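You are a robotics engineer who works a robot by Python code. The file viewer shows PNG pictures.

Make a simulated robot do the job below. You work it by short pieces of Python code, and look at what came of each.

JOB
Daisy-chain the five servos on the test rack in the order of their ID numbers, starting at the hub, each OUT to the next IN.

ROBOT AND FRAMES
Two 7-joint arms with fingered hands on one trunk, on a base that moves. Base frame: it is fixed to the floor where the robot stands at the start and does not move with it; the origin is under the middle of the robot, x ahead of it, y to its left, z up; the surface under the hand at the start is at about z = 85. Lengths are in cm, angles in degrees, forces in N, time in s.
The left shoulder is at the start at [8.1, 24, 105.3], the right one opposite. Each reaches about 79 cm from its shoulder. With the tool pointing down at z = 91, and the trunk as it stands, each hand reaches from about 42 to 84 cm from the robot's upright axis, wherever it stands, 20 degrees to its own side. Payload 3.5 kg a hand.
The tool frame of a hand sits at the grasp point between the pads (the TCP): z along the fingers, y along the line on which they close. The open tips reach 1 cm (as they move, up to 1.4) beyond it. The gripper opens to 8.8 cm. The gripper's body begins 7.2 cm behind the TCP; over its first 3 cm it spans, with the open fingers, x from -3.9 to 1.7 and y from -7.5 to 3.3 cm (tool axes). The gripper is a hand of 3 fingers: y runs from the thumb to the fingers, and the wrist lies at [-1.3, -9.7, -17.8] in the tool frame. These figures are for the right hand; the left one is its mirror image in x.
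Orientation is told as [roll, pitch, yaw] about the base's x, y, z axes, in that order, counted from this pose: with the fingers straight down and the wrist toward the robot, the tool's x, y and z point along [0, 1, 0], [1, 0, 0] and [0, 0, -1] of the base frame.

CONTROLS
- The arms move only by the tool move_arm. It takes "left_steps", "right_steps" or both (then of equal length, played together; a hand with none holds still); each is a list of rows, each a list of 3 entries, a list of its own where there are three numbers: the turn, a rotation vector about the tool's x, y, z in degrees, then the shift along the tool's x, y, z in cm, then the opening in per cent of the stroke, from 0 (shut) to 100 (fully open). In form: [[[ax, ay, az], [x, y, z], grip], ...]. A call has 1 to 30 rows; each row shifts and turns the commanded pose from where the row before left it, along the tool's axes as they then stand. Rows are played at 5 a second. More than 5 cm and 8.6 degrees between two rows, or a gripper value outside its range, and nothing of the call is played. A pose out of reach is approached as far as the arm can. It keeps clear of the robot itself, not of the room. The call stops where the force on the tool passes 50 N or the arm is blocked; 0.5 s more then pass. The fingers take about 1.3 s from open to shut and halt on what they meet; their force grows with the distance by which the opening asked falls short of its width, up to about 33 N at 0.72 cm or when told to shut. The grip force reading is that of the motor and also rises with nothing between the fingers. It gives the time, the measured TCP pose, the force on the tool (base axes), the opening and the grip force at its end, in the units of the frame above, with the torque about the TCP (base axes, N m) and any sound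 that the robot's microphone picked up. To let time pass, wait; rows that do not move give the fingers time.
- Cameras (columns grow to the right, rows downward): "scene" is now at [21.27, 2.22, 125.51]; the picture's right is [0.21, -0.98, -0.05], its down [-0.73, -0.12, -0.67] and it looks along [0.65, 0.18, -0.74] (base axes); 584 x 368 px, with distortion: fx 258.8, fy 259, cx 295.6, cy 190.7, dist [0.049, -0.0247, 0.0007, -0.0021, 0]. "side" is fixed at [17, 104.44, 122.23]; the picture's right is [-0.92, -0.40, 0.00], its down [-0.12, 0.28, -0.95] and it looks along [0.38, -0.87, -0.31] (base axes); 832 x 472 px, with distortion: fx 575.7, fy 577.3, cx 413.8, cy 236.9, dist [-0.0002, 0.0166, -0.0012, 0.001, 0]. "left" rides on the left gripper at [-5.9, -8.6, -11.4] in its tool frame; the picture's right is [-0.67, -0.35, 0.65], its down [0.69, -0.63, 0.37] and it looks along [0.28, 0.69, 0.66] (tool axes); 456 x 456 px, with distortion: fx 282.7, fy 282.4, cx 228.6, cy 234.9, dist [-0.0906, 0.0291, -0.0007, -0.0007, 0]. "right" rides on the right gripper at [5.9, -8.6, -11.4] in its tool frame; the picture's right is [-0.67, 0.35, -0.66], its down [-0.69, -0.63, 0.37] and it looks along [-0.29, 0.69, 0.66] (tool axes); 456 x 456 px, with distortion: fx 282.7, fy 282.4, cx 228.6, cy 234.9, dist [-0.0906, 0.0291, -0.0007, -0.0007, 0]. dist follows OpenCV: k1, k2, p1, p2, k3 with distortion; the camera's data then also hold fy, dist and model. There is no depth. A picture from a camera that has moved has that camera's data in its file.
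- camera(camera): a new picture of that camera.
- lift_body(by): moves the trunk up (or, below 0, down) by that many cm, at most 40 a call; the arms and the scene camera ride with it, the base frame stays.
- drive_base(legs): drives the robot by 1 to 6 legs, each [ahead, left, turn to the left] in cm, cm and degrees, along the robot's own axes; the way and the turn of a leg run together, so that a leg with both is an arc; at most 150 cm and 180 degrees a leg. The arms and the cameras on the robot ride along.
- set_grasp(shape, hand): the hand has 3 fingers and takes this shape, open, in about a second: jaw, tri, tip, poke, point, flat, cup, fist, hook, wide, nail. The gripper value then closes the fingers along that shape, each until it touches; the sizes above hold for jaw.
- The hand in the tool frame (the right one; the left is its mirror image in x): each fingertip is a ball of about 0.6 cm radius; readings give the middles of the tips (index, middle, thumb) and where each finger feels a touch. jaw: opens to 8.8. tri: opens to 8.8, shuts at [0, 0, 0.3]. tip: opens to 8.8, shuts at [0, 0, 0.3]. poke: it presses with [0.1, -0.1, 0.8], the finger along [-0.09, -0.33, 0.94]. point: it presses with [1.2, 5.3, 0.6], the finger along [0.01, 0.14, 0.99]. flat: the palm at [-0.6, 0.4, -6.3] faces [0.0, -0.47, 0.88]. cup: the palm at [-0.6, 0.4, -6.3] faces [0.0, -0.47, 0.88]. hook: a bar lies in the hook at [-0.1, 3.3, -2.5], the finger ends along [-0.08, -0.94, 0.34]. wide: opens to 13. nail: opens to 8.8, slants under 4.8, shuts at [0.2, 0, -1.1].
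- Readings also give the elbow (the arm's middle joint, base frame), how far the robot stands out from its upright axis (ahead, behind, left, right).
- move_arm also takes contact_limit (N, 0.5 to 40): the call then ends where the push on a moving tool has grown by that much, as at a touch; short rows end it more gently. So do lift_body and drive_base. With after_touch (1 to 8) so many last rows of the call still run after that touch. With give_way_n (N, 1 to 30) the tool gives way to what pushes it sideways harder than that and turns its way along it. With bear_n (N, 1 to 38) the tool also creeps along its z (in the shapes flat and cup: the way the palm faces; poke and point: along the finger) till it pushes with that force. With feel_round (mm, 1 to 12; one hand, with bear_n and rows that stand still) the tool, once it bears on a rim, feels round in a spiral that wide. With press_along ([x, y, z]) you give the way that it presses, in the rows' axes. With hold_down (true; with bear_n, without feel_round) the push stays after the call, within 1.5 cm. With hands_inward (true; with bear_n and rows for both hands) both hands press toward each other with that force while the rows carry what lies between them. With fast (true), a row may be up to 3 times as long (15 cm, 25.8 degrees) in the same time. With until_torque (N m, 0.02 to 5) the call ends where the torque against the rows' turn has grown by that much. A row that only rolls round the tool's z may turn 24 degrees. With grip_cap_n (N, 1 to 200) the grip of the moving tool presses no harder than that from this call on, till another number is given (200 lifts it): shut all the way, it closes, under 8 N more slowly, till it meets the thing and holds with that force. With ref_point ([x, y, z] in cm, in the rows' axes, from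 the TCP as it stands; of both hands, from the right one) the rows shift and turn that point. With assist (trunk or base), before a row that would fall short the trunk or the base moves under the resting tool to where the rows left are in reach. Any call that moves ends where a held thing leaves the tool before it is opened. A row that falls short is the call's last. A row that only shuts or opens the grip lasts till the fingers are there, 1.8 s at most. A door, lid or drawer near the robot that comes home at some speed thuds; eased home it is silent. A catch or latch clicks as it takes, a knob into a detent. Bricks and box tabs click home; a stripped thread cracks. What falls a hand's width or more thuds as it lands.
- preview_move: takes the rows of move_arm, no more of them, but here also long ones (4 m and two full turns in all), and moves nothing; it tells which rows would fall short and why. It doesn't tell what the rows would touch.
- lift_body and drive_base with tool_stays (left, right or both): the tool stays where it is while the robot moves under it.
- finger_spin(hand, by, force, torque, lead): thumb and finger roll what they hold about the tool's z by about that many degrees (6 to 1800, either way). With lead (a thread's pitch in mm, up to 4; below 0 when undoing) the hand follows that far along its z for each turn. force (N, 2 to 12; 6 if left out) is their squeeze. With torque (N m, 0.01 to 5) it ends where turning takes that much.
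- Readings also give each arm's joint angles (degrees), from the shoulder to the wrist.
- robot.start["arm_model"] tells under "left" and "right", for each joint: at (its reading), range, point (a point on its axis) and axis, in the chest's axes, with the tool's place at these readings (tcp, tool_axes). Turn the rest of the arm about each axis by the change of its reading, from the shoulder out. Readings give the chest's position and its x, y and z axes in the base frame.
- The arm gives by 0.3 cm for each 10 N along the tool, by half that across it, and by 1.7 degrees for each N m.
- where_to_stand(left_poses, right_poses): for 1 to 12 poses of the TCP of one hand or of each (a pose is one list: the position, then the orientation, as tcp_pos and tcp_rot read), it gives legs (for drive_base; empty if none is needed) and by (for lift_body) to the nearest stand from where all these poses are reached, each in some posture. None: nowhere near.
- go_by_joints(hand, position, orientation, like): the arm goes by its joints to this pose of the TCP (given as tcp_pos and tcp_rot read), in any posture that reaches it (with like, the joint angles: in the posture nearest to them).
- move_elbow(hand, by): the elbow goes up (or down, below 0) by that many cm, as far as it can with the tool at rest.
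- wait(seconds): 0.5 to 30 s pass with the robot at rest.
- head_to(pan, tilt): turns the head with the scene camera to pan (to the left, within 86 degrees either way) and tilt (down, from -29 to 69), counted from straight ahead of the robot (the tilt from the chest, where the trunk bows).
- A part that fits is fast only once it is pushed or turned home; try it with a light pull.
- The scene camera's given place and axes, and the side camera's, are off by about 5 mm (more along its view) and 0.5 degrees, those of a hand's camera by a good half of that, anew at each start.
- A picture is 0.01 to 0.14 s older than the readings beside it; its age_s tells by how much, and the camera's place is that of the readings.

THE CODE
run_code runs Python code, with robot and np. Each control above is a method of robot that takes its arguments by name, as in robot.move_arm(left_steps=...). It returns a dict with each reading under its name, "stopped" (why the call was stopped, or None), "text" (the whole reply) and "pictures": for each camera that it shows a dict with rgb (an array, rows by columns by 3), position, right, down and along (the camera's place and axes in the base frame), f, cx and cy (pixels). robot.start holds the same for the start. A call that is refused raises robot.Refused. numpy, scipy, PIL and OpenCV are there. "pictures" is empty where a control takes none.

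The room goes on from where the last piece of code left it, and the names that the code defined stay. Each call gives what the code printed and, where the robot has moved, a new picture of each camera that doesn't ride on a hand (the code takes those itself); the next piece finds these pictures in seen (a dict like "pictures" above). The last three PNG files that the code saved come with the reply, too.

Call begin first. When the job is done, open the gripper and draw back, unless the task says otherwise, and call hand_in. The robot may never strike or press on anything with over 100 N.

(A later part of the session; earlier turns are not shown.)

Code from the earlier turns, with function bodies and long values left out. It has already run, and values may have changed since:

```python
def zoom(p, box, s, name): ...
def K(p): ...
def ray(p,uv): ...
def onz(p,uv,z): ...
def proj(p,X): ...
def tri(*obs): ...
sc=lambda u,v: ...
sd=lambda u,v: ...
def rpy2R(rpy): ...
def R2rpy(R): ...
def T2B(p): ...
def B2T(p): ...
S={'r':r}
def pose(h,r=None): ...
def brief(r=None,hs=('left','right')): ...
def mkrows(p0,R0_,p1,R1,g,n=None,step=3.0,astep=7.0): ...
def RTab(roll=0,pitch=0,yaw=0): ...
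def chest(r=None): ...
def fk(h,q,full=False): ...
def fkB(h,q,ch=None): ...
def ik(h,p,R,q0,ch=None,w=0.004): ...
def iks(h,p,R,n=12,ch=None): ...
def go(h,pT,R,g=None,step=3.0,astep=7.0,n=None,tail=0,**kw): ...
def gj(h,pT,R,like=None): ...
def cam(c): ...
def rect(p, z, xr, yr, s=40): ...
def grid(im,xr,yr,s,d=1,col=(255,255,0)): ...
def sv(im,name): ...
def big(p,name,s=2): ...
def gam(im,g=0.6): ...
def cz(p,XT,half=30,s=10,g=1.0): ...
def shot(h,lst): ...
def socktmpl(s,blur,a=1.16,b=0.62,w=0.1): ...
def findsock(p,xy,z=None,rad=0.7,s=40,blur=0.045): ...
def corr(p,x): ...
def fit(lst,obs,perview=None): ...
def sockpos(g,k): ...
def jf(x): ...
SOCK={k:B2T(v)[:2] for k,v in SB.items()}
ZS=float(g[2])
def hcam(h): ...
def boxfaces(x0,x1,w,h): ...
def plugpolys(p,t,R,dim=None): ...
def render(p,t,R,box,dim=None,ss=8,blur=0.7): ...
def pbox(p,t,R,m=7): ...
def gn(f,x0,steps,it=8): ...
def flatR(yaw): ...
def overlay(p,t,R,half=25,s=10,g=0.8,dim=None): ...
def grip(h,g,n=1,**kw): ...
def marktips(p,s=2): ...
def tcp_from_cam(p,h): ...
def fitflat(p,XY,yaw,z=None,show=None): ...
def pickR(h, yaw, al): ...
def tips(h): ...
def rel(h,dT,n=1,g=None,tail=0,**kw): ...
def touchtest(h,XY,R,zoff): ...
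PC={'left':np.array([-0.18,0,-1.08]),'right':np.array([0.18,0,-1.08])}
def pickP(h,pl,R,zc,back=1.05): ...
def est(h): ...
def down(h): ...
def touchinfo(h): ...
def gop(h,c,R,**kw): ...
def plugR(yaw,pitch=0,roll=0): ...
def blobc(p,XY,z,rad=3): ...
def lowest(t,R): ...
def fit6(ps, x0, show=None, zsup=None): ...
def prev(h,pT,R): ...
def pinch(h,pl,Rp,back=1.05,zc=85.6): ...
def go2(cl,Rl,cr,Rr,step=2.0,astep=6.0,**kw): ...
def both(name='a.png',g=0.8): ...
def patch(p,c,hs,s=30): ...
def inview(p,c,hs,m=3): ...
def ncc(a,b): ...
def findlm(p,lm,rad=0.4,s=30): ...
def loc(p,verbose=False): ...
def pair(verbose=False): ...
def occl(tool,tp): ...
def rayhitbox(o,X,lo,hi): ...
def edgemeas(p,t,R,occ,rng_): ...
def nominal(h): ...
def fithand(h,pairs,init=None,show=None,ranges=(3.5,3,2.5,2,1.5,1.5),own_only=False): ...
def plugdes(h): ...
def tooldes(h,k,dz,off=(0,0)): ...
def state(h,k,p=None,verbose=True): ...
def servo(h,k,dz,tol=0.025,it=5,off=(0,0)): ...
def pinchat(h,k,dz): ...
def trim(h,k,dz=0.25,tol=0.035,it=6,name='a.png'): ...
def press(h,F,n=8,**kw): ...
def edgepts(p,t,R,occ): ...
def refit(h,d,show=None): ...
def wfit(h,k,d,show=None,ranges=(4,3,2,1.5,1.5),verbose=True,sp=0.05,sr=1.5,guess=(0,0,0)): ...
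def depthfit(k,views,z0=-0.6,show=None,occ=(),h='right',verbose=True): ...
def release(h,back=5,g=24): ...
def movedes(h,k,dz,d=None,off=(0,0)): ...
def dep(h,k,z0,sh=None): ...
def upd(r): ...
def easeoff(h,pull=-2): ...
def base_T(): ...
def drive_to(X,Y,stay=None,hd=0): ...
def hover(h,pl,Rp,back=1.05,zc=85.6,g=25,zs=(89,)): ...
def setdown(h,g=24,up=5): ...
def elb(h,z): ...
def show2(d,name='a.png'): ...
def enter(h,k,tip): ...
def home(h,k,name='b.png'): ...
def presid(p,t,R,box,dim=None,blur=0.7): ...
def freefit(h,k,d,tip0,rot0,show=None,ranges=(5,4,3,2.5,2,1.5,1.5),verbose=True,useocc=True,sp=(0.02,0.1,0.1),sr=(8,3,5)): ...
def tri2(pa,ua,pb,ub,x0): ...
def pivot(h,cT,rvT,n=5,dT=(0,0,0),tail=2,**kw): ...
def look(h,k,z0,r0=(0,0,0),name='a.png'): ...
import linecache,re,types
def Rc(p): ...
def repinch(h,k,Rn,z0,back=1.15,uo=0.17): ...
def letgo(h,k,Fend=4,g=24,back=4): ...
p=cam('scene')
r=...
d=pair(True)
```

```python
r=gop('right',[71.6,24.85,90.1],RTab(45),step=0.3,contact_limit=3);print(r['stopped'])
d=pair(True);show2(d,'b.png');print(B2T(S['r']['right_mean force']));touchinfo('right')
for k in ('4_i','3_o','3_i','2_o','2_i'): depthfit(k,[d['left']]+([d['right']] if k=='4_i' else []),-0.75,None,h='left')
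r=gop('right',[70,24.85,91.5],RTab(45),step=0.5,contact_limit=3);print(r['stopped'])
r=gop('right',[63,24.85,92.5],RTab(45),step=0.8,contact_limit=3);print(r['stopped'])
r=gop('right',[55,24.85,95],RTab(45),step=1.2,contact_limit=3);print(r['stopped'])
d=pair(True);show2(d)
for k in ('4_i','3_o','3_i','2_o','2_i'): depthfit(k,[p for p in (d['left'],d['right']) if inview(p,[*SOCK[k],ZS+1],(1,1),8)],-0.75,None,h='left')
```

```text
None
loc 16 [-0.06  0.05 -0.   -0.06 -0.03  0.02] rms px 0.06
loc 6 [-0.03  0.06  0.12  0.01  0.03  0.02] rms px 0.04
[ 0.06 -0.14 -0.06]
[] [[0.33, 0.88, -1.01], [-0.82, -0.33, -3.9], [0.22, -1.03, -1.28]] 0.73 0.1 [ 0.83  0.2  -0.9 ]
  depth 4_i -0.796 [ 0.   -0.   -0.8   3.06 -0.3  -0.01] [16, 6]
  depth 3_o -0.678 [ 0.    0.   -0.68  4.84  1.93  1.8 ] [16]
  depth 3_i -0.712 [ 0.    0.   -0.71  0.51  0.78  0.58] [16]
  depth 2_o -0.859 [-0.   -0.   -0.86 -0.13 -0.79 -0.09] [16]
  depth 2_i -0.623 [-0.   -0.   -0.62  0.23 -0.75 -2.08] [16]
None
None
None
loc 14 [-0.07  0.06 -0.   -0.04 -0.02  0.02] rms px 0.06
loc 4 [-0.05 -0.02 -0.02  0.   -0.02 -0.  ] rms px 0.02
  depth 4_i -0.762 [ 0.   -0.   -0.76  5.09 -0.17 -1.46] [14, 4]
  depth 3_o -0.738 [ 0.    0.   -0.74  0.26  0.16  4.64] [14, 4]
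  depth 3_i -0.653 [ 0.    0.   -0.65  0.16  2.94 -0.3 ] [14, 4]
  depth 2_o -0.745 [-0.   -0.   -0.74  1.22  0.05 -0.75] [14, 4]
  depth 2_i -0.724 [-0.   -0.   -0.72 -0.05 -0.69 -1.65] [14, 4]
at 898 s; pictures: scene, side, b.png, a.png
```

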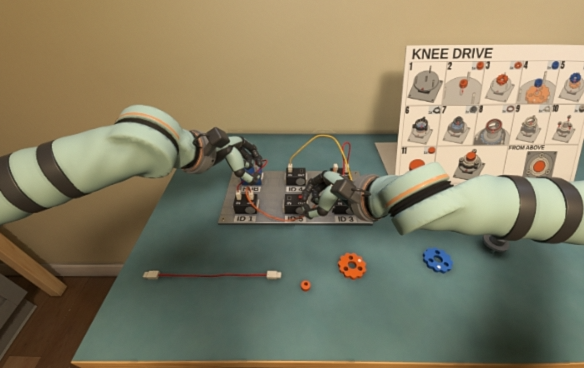

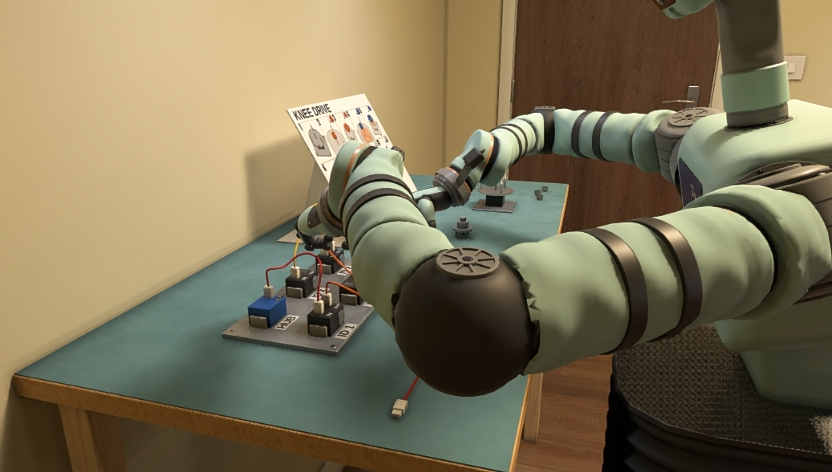

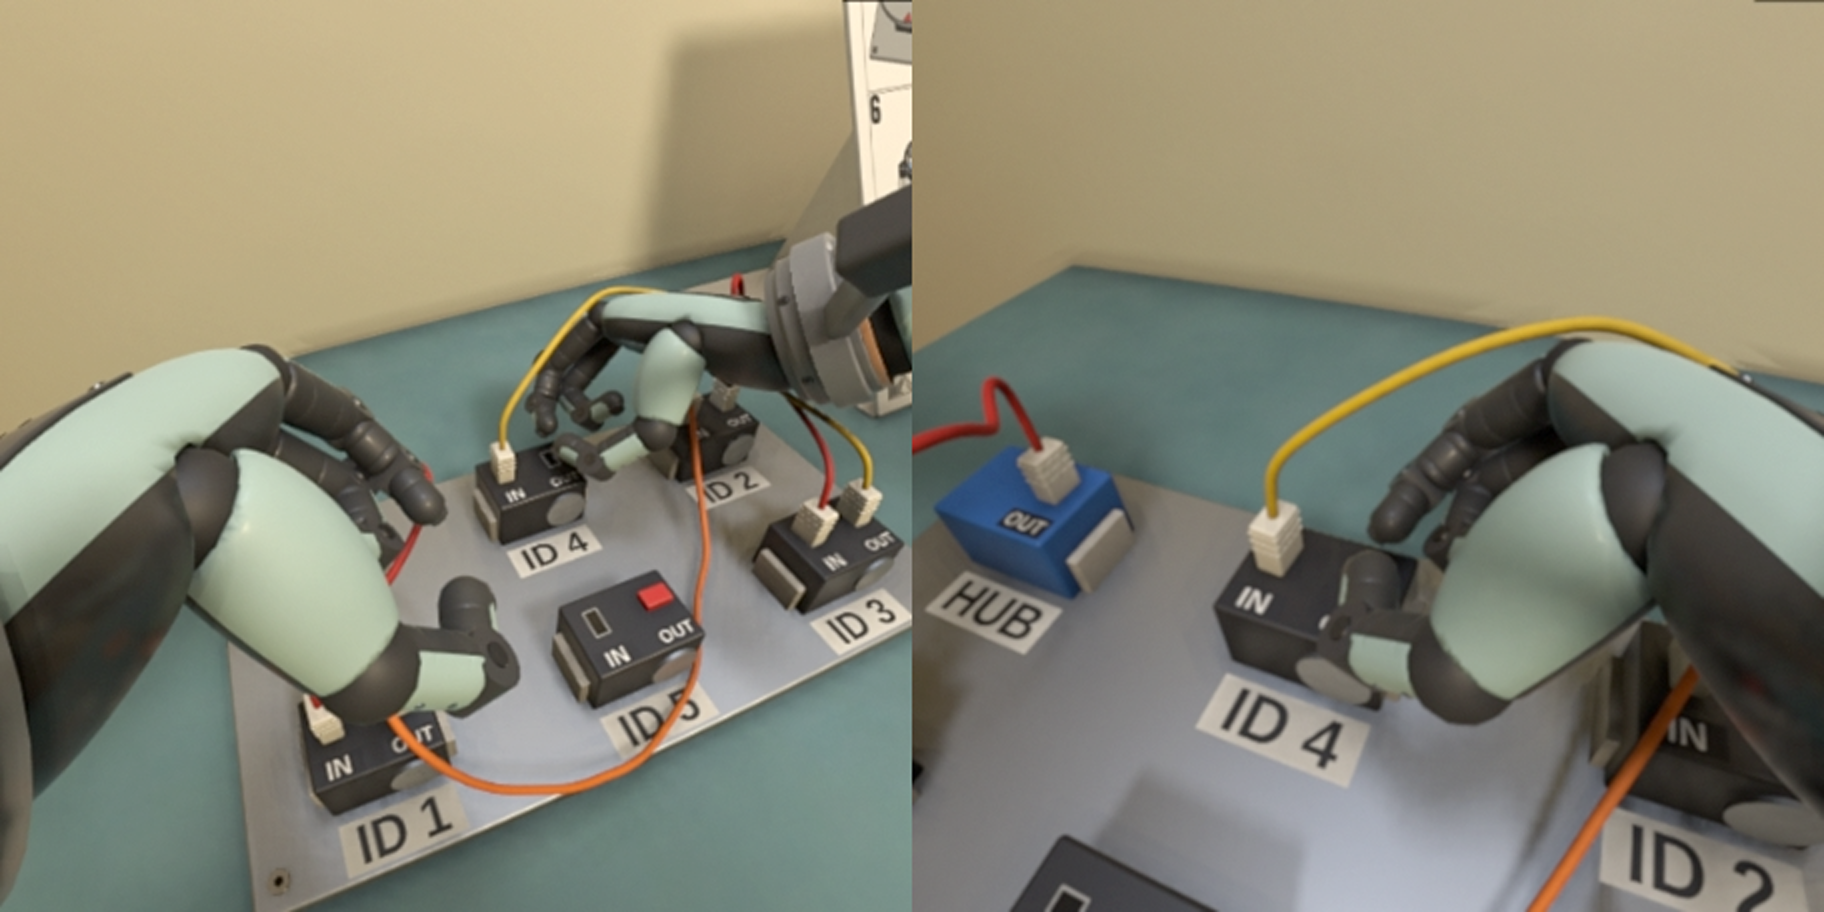

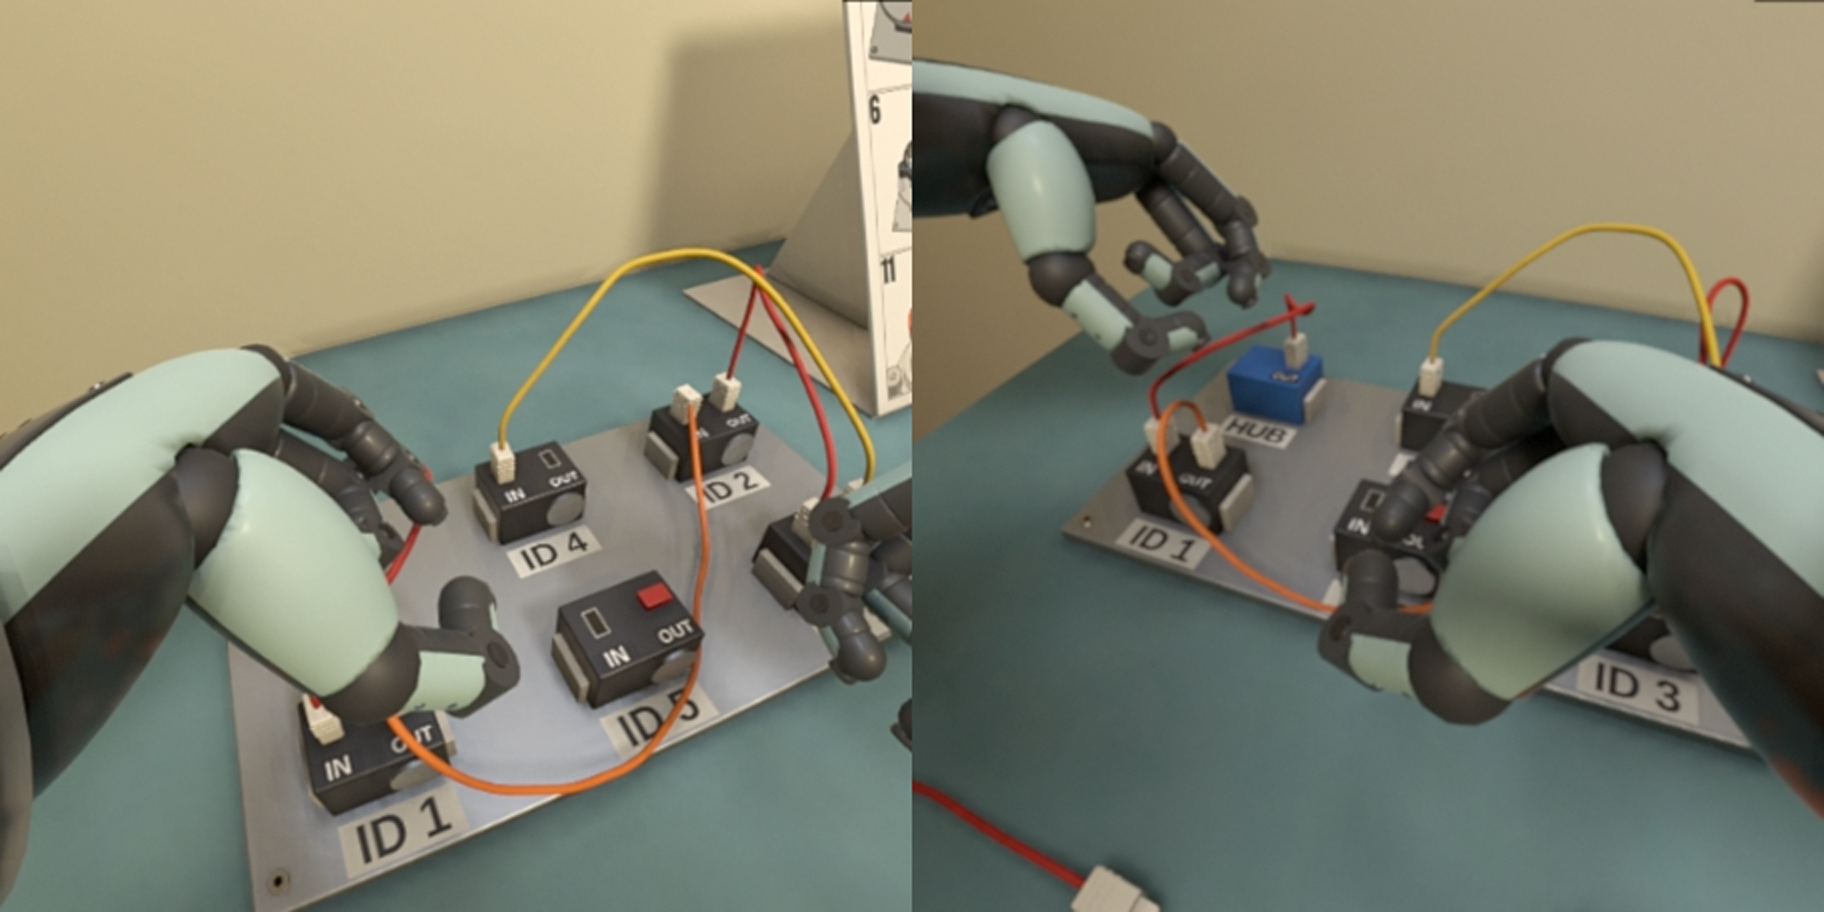

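```python
go2([56,38,102],RTab(-25),[52,20,100],RTab(25))
drive_to(-3,39);brief()
go2([48,55,97],RTab(-10),[48,26,97],RTab(10))
go2([45.8,54.6,90.5],RTab(0),[45.8,26.7,90.8],RTab(0));brief()
pl_,pr=both();sh=[]
Dl,e=fitflat(pl_,[47,51.5],90,show=sh);print(Dl,e);Dr,e=fitflat(pr,[47,29.6],-90,show=sh);print(Dr,e);sv(np.hstack(sh),'c.png')
```

```text
base (array([-3.5 , 38.59]), np.float64(0.10209605920154541)) None
left T [ 49.24  51.14 101.06] rpyT [-25.    0.    0.3] F [0.43 0.25 0.5 ] op 2.16 gf 0.0 q [ 92  76 -56 122  97 -77 104] elb [ 26.4   84.99 112.3 ]
right T [45.22 34.01 98.63] rpyT [25.   0.3  0.1] F [0.66 1.23 0.  ] op 0.73 gf 0.2 q [106  68 -72 129  89 -77 125] elb [ 30.21  -3.29 115.09]
left T [45.99 54.78 89.34] rpyT [-0.4  0.1  0. ] F [-0.1  -0.79 -0.6 ] op 2.16 gf 0.0 q [ 90  71 -70 132  85 -96 114] elb [ 28.18  83.69 109.39]
right T [45.5  26.46 89.8 ] rpyT [-0.3 -0.2  0. ] F [-0.52 -0.13 -0.7 ] op 0.73 gf 0.1 q [104  66 -84 131  86 -94 123] elb [ 30.75  -2.41 113.47]
  > left joints allow a turn about the tool's z of: [140.0, -40.0]
  > right joints allow a turn about the tool's z of: [40.0, -140.0]
[47.09 51.71 89.98] 5.5
[ 46.96  29.54 -91.9 ] 5.2
at 905 s; pictures: scene, side, a.png, c.png
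```

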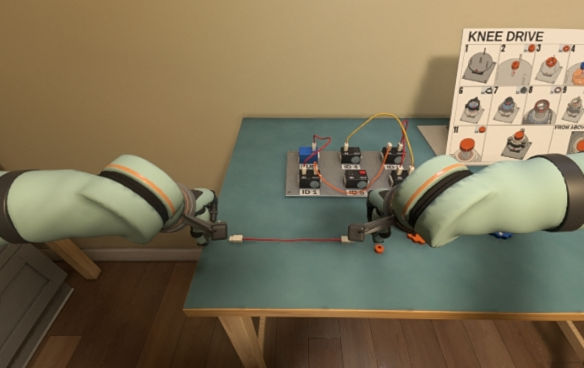

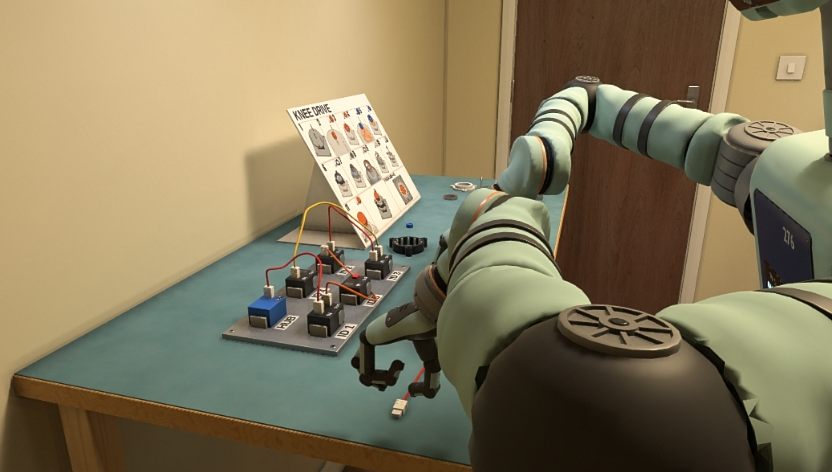

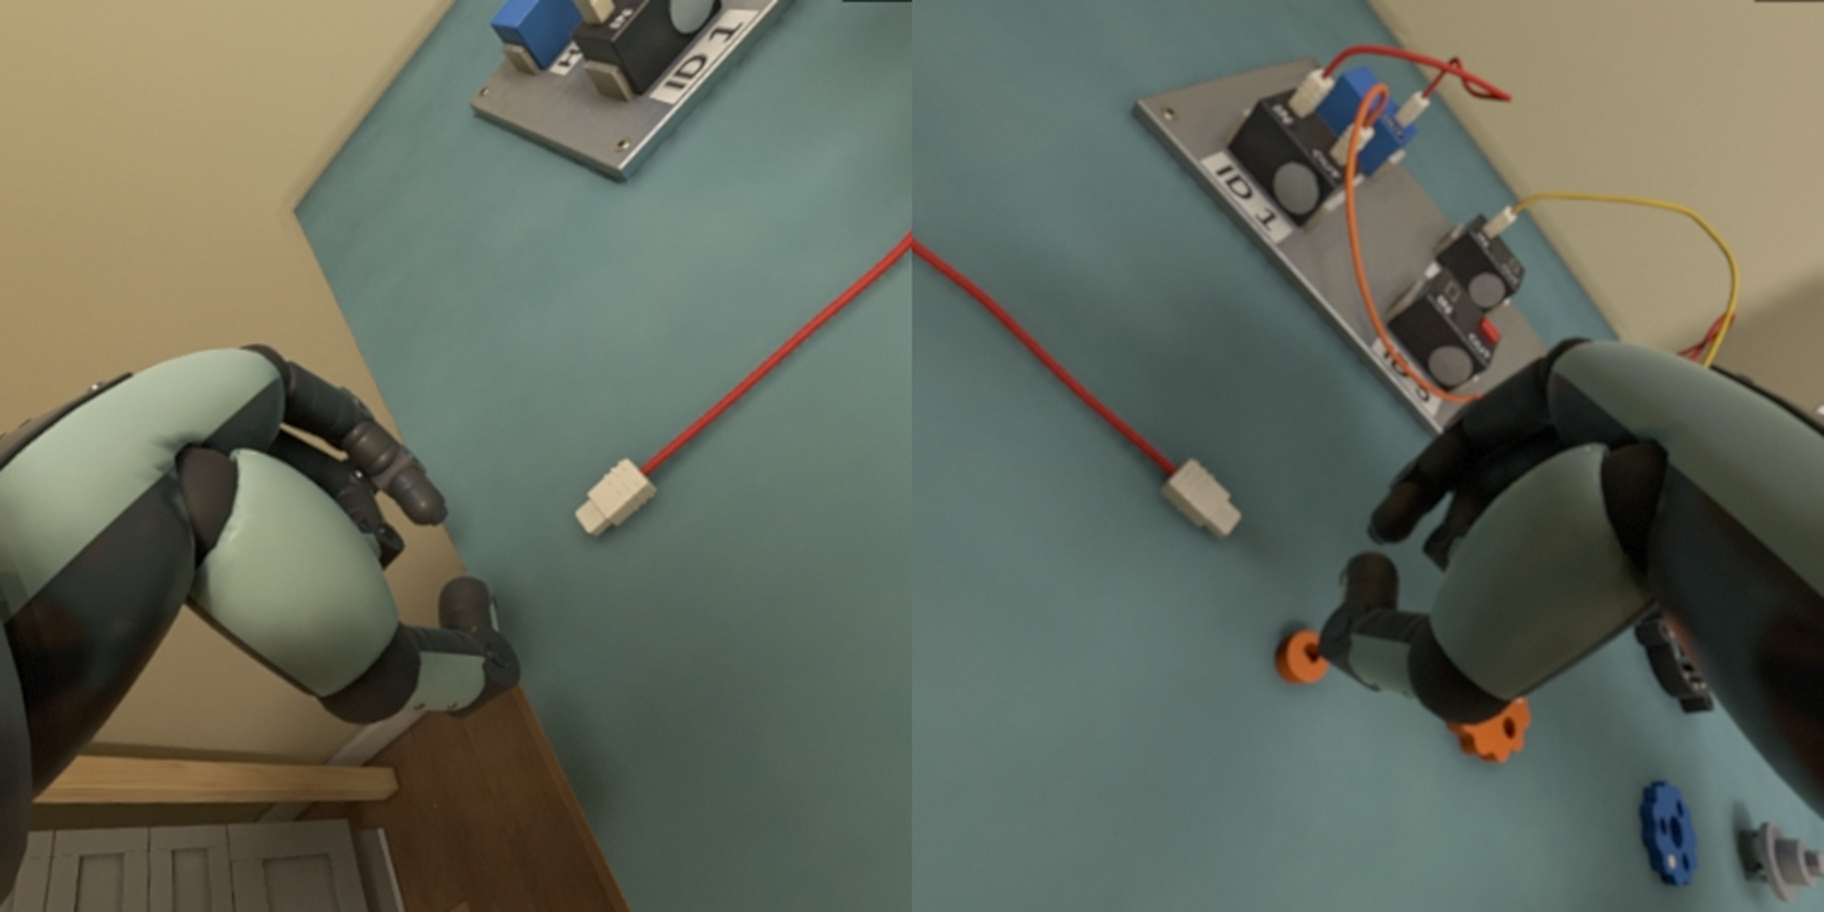

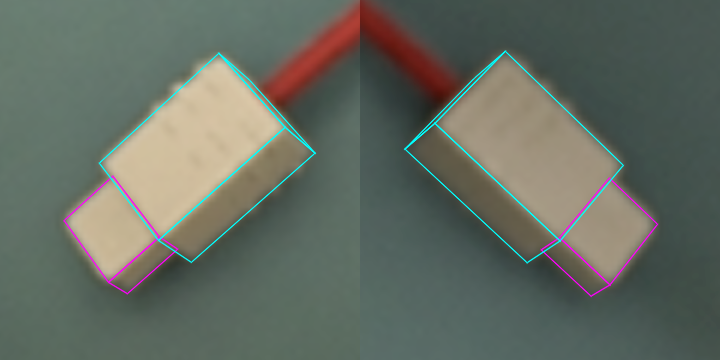

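```python
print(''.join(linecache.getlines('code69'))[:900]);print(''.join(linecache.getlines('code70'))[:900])
gop('right',[48,24,97],RTab(10),g=24);gop('right',[50,19,100],RTab(30));drive_to(-3.3,42.4,'both')
Rp=pickR('left',Dl[2],45);c=pickP('left',Dl,Rp,86.6,1.15);prev('left',c+[0,0,3],Rp)
hover('left',Dl,Rp,1.15,zs=(91,));brief(hs=['left'])
e,_,p=est('left');ok=np.abs(e-c).max()<0.6;print(ok)
if ok:
    a=pinch('left',Dl,Rp,1.15);sv(a,'a.png')
    gop('left',[47.1,49.5,88],RTab(0,0,-10),astep=5);gop('left',[47.1,48.4,88.3],RTab(-45,0,-30),astep=5);touchinfo('left');brief()
```

```text
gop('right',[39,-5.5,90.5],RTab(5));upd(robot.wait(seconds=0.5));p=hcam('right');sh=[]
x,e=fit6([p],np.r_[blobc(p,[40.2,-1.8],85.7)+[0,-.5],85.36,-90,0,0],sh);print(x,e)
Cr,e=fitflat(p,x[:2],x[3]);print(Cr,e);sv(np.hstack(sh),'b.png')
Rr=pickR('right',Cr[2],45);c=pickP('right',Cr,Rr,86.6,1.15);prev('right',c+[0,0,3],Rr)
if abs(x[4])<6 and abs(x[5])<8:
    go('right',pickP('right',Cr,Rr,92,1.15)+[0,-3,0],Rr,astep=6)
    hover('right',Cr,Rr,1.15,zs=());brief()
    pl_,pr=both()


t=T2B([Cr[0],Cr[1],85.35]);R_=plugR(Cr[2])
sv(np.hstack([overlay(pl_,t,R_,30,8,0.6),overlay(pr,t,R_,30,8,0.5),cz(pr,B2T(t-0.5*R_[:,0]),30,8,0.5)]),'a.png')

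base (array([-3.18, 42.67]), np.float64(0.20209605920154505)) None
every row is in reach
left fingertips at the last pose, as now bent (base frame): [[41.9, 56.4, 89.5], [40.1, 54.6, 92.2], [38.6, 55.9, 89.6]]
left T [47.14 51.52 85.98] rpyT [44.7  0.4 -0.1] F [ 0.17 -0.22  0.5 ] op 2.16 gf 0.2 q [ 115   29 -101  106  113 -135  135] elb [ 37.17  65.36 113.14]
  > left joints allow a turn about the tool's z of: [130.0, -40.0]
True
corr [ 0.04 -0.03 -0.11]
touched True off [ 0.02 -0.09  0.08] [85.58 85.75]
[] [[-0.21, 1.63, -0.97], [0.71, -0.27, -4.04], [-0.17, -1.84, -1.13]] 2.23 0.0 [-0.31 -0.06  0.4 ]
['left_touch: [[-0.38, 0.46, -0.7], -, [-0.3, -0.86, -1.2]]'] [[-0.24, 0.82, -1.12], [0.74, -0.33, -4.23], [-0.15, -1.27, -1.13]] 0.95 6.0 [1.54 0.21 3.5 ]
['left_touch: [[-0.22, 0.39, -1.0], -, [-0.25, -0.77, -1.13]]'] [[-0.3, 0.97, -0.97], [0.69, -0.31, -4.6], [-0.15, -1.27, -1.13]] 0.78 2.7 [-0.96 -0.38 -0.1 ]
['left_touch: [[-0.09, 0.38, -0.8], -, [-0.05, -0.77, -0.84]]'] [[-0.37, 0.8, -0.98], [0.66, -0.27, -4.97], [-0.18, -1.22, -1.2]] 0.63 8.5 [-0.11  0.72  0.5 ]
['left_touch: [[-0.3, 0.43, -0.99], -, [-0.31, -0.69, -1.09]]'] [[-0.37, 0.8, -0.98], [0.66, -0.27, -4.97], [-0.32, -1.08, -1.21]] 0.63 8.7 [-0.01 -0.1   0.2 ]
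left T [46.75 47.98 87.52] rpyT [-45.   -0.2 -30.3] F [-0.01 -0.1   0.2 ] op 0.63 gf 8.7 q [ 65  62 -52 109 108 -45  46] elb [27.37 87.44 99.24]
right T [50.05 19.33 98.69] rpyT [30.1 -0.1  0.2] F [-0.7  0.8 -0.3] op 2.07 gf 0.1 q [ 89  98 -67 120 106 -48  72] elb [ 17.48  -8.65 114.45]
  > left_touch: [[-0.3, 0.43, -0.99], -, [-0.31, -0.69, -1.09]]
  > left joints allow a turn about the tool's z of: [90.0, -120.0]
at 926 s; pictures: scene, side, a.png
```

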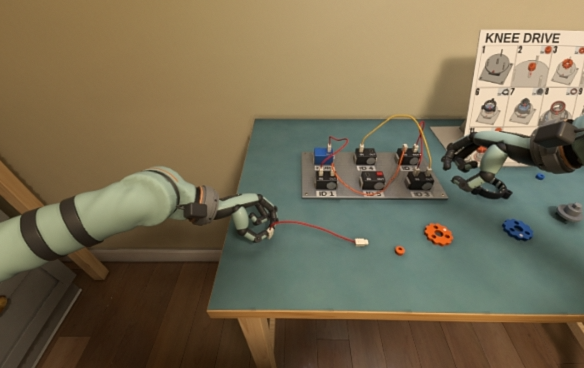

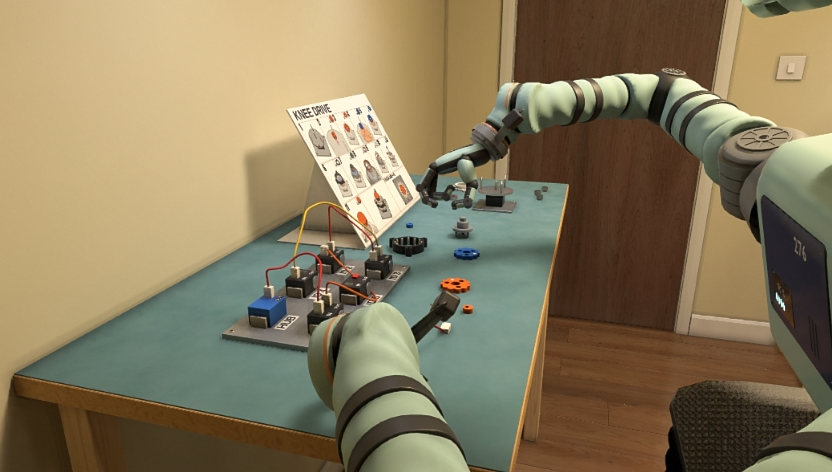

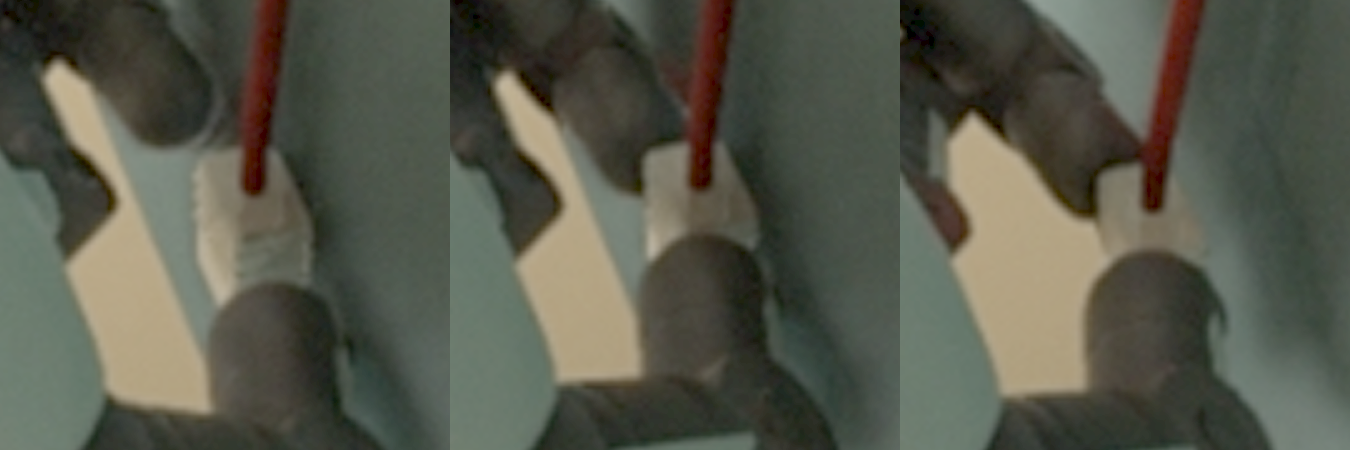

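```python
q=hcam('left');t_,R_=q['tcp'];tn,Rn=nominal('left')
i1=cz(q,B2T(t_+R_@PC['left']),45,6,0.6)
r=grip('left',0,6,grip_cap_n=20);touchinfo('left')
q=hcam('left');i2=cz(q,B2T(t_+R_@PC['left']),45,6,0.6);i3=overlay(q,t_+R_@tn,R_@Rn,45,6,0.6)
sv(np.hstack([i1,i2,i3]),'a.png')
g0=B2T(onz(cam('scene'),(361,242),85.5));print(g0)
gop('right',[47,26,96],RTab(10));gop('right',[g0[0]-1.2,g0[1]-3.3,90.8],RTab(3));upd(robot.wait(seconds=0.5));p=hcam('right');sh=[]
x,e=fit6([p],np.r_[blobc(p,g0[:2],85.7)+[0,-.5],85.36,-100,0,0],sh);print(x,e)
Dr,e=fitflat(p,x[:2],x[3]);print(Dr,e);sv(np.hstack(sh),'b.png');big(p,'c.png')
```

```text
['left_touch: [[-0.3, 0.51, -1.01], -, [-0.28, -0.72, -1.09]]'] [[-0.37, 0.8, -0.98], [0.66, -0.27, -4.97], [-0.32, -1.08, -1.21]] 0.63 9.0 [0.75 0.31 0.5 ]
[46.68 30.45 85.5 ]
[ 46.81  30.91  85.42 -88.19  -0.51   2.22] 4.7
[ 46.85  30.91 -87.73] 4.9
at 929 s; pictures: scene, side, a.png, b.png, c.png
```

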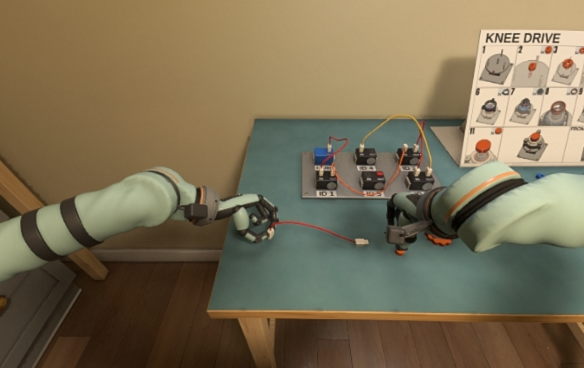

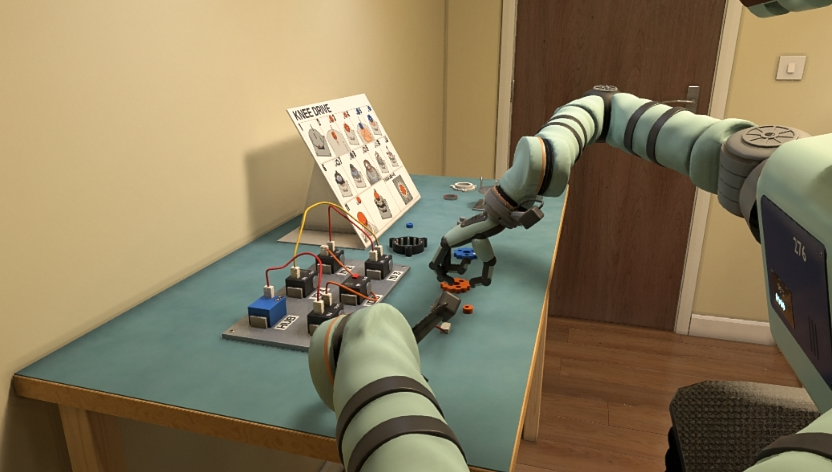

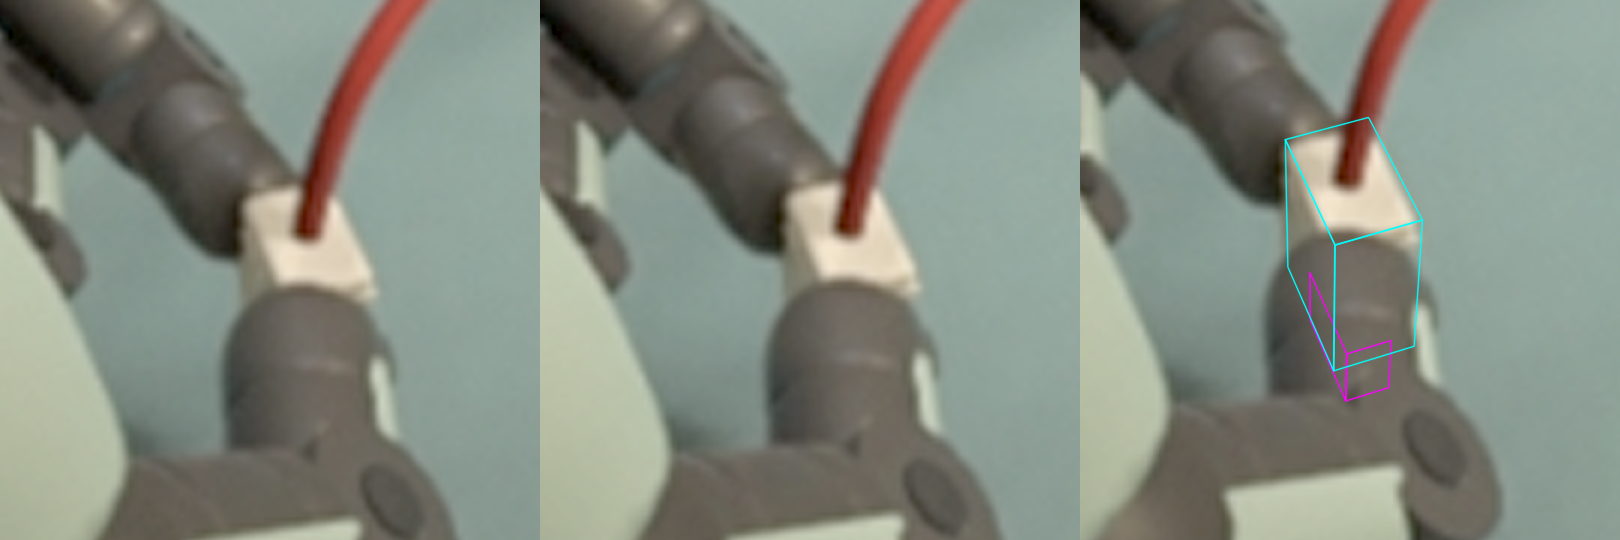

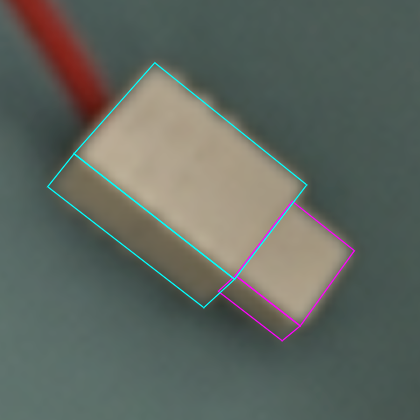

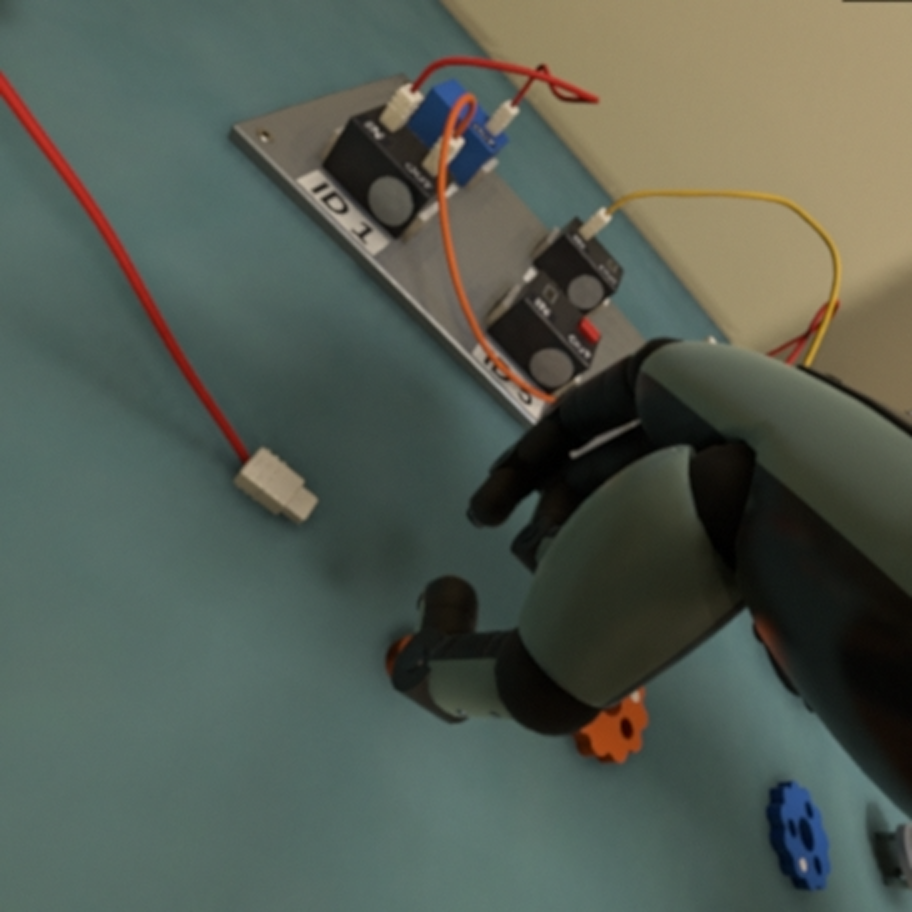

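```python
r=grip('left',4,4,grip_cap_n=13);touchinfo('left')
r=grip('left',0,5,grip_cap_n=14);touchinfo('left')
r=grip('left',0,5,grip_cap_n=20);touchinfo('left')
q=hcam('left');t_,R_=q['tcp'];sv(np.hstack([cz(q,B2T(t_+R_@PC['left']),45,6,0.6),overlay(q,t_+R_@tn,R_@Rn,45,6,0.6)]),'a.png')
Rr=pickR('right',Dr[2],45);c=pickP('right',Dr,Rr,86.6,1.15);prev('right',c+[0,0,3],Rr)
```

```text
['left_touch: [[-0.26, 0.4, -0.96], -, [-0.17, -0.77, -1.11]]'] [[-0.37, 0.8, -0.98], [0.66, -0.27, -4.97], [-0.21, -1.21, -1.18]] 0.63 5.8 [-0.23  0.53  0.2 ]
['left_touch: [[-0.36, 0.38, -1.08], -, [-0.25, -0.82, -1.16]]'] [[-0.27, 0.66, -1.03], [0.66, -0.27, -4.97], [-0.21, -1.21, -1.18]] 0.7 5.8 [ 0.04  0.3  -0.1 ]
['left_touch: [[-0.2, 0.38, -0.92], -, [-0.11, -0.88, -1.04]]'] [[-0.35, 0.81, -1.07], [0.66, -0.27, -4.97], [-0.21, -1.21, -1.18]] 0.64 9.1 [-0.37 -0.56 -1.5 ]
every row is in reach
right fingertips at the last pose, as now bent (base frame): [[44.0, 38.1, 89.7], [41.9, 39.1, 92.4], [40.7, 37.7, 89.8]]
at 933 s; pictures: scene, side, a.png
```

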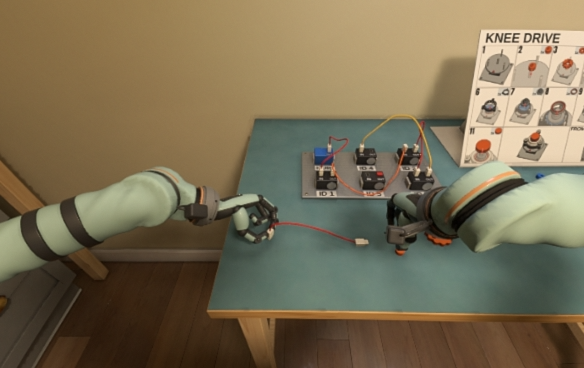

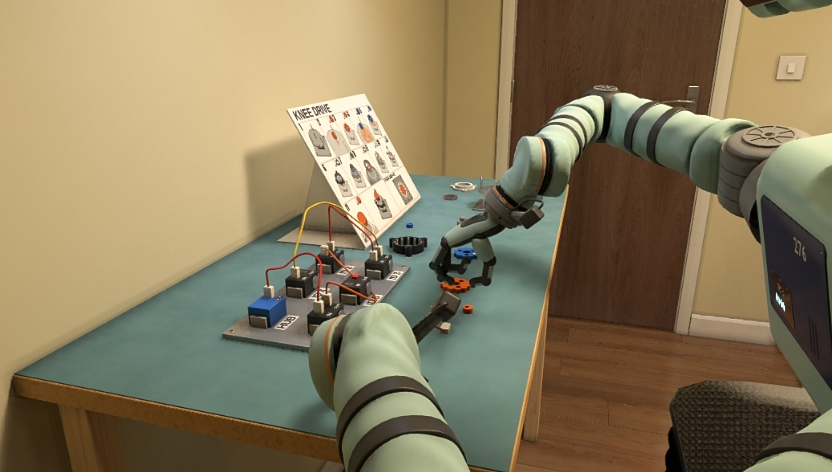

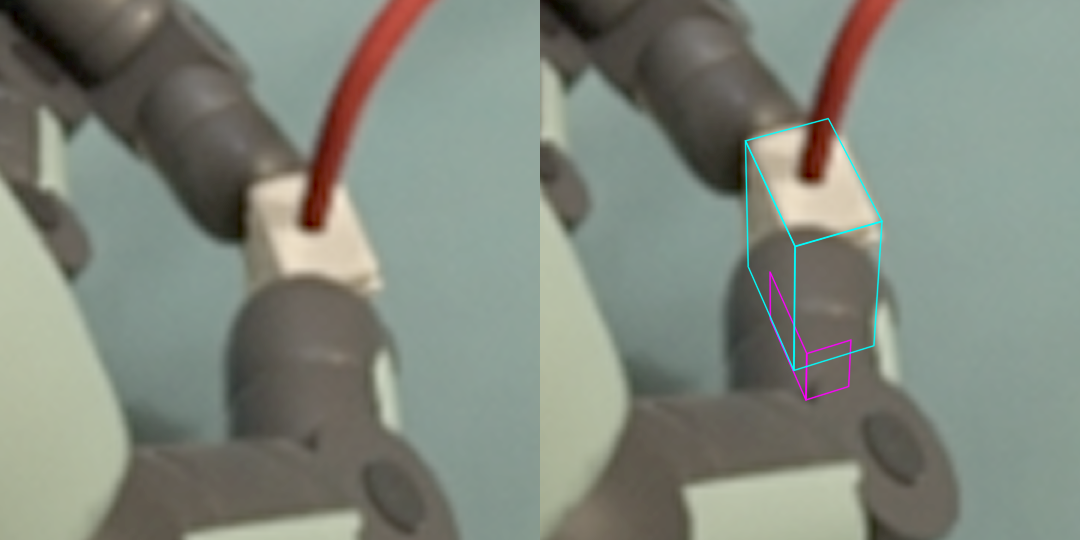

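```python
ims=[]
for cap in (26,33,45):
    r=grip('left',0,5,grip_cap_n=cap);touchinfo('left')
    q=hcam('left');t_,R_=q['tcp'];ims.append(overlay(q,t_+R_@tn,R_@Rn,45,6,0.6))
    if r['left_gripper_force']>14: break
sv(np.hstack(ims),'a.png')
```

```text
['left_touch: [[-0.29, 0.46, -0.96], -, [-0.22, -0.86, -1.12]]'] [[-0.42, 0.67, -1.03], [0.66, -0.27, -4.97], [-0.25, -1.15, -1.23]] 0.62 11.9 [ 0.04 -0.51 -0.3 ]
['left_touch: [[-0.16, 0.41, -0.93], -, [-0.09, -0.84, -0.92]]'] [[-0.3, 0.72, -1.03], [0.66, -0.27, -4.97], [-0.23, -1.24, -1.06]] 0.52 14.9 [ 0.15  0.38 -0.3 ]
at 935 s; pictures: scene, side, a.png
```

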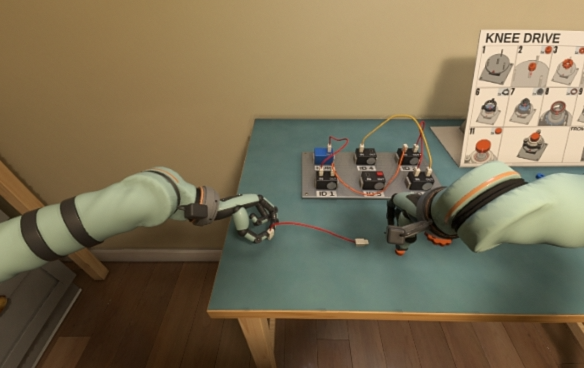

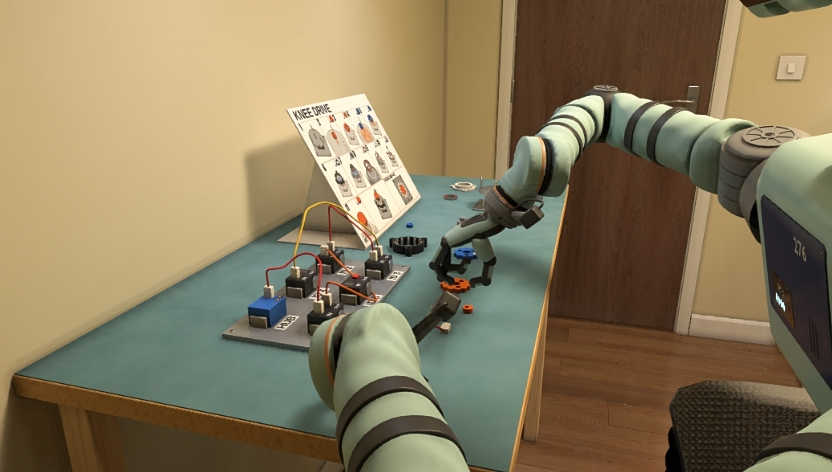

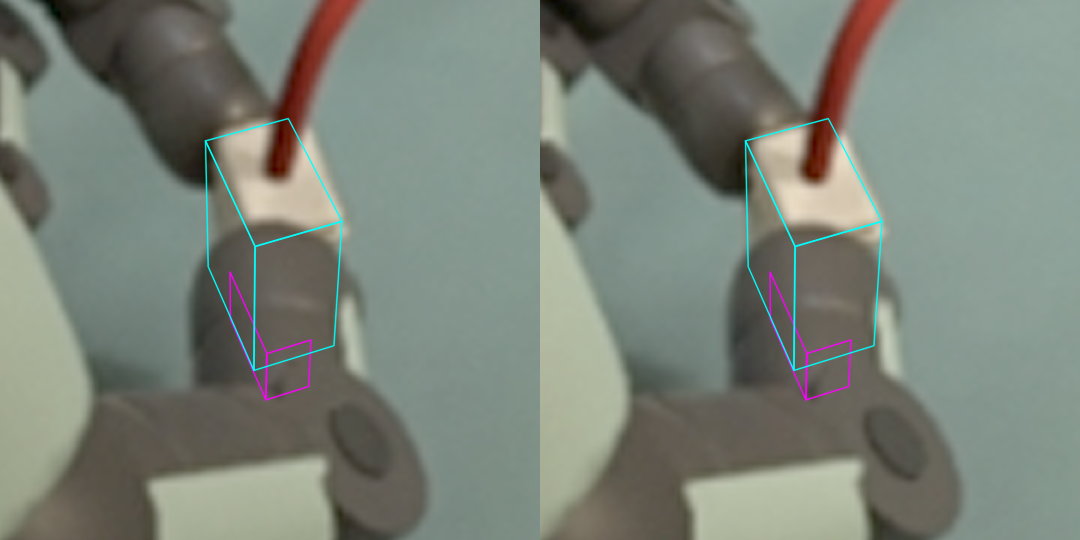

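```python
go('right',pickP('right',Dr,Rr,92,1.15)+[0,-3,0],Rr,astep=6)
hover('right',Dr,Rr,1.15,zs=());brief()
e,_,p=est('right');ok=np.abs(e-c).max()<0.6;print(ok)
pl_,pr=both()
t=T2B([Dr[0],Dr[1],85.35]);R_=plugR(Dr[2])
sv(np.hstack([overlay(pl_,t,R_,30,8,0.6),overlay(pr,t,R_,30,8,0.5),cz(pr,B2T(t-0.5*R_[:,0]),30,8,0.5)]),'b.png')
```

```text
left T [46.62 48.08 87.3 ] rpyT [-45.   -0.2 -30.2] F [-0.82  0.71 -0.3 ] op 0.52 gf 14.5 q [ 65  62 -53 110 108 -45  46] elb [27.37 87.44 99.24]
right T [46.95 31.04 86.  ] rpyT [-45.   -0.4   2.8] F [-0.45 -0.35  0.3 ] op 2.22 gf 0.1 q [ 116   34 -106  112  108 -130  134] elb [ 36.79  17.65 114.72]
  > left_touch: [[-0.21, 0.45, -0.95], -, [-0.13, -0.77, -0.9]]
  > right joints allow a turn about the tool's z of: [40.0, -140.0]
True
at 940 s; pictures: scene, side, a.png, b.png
```

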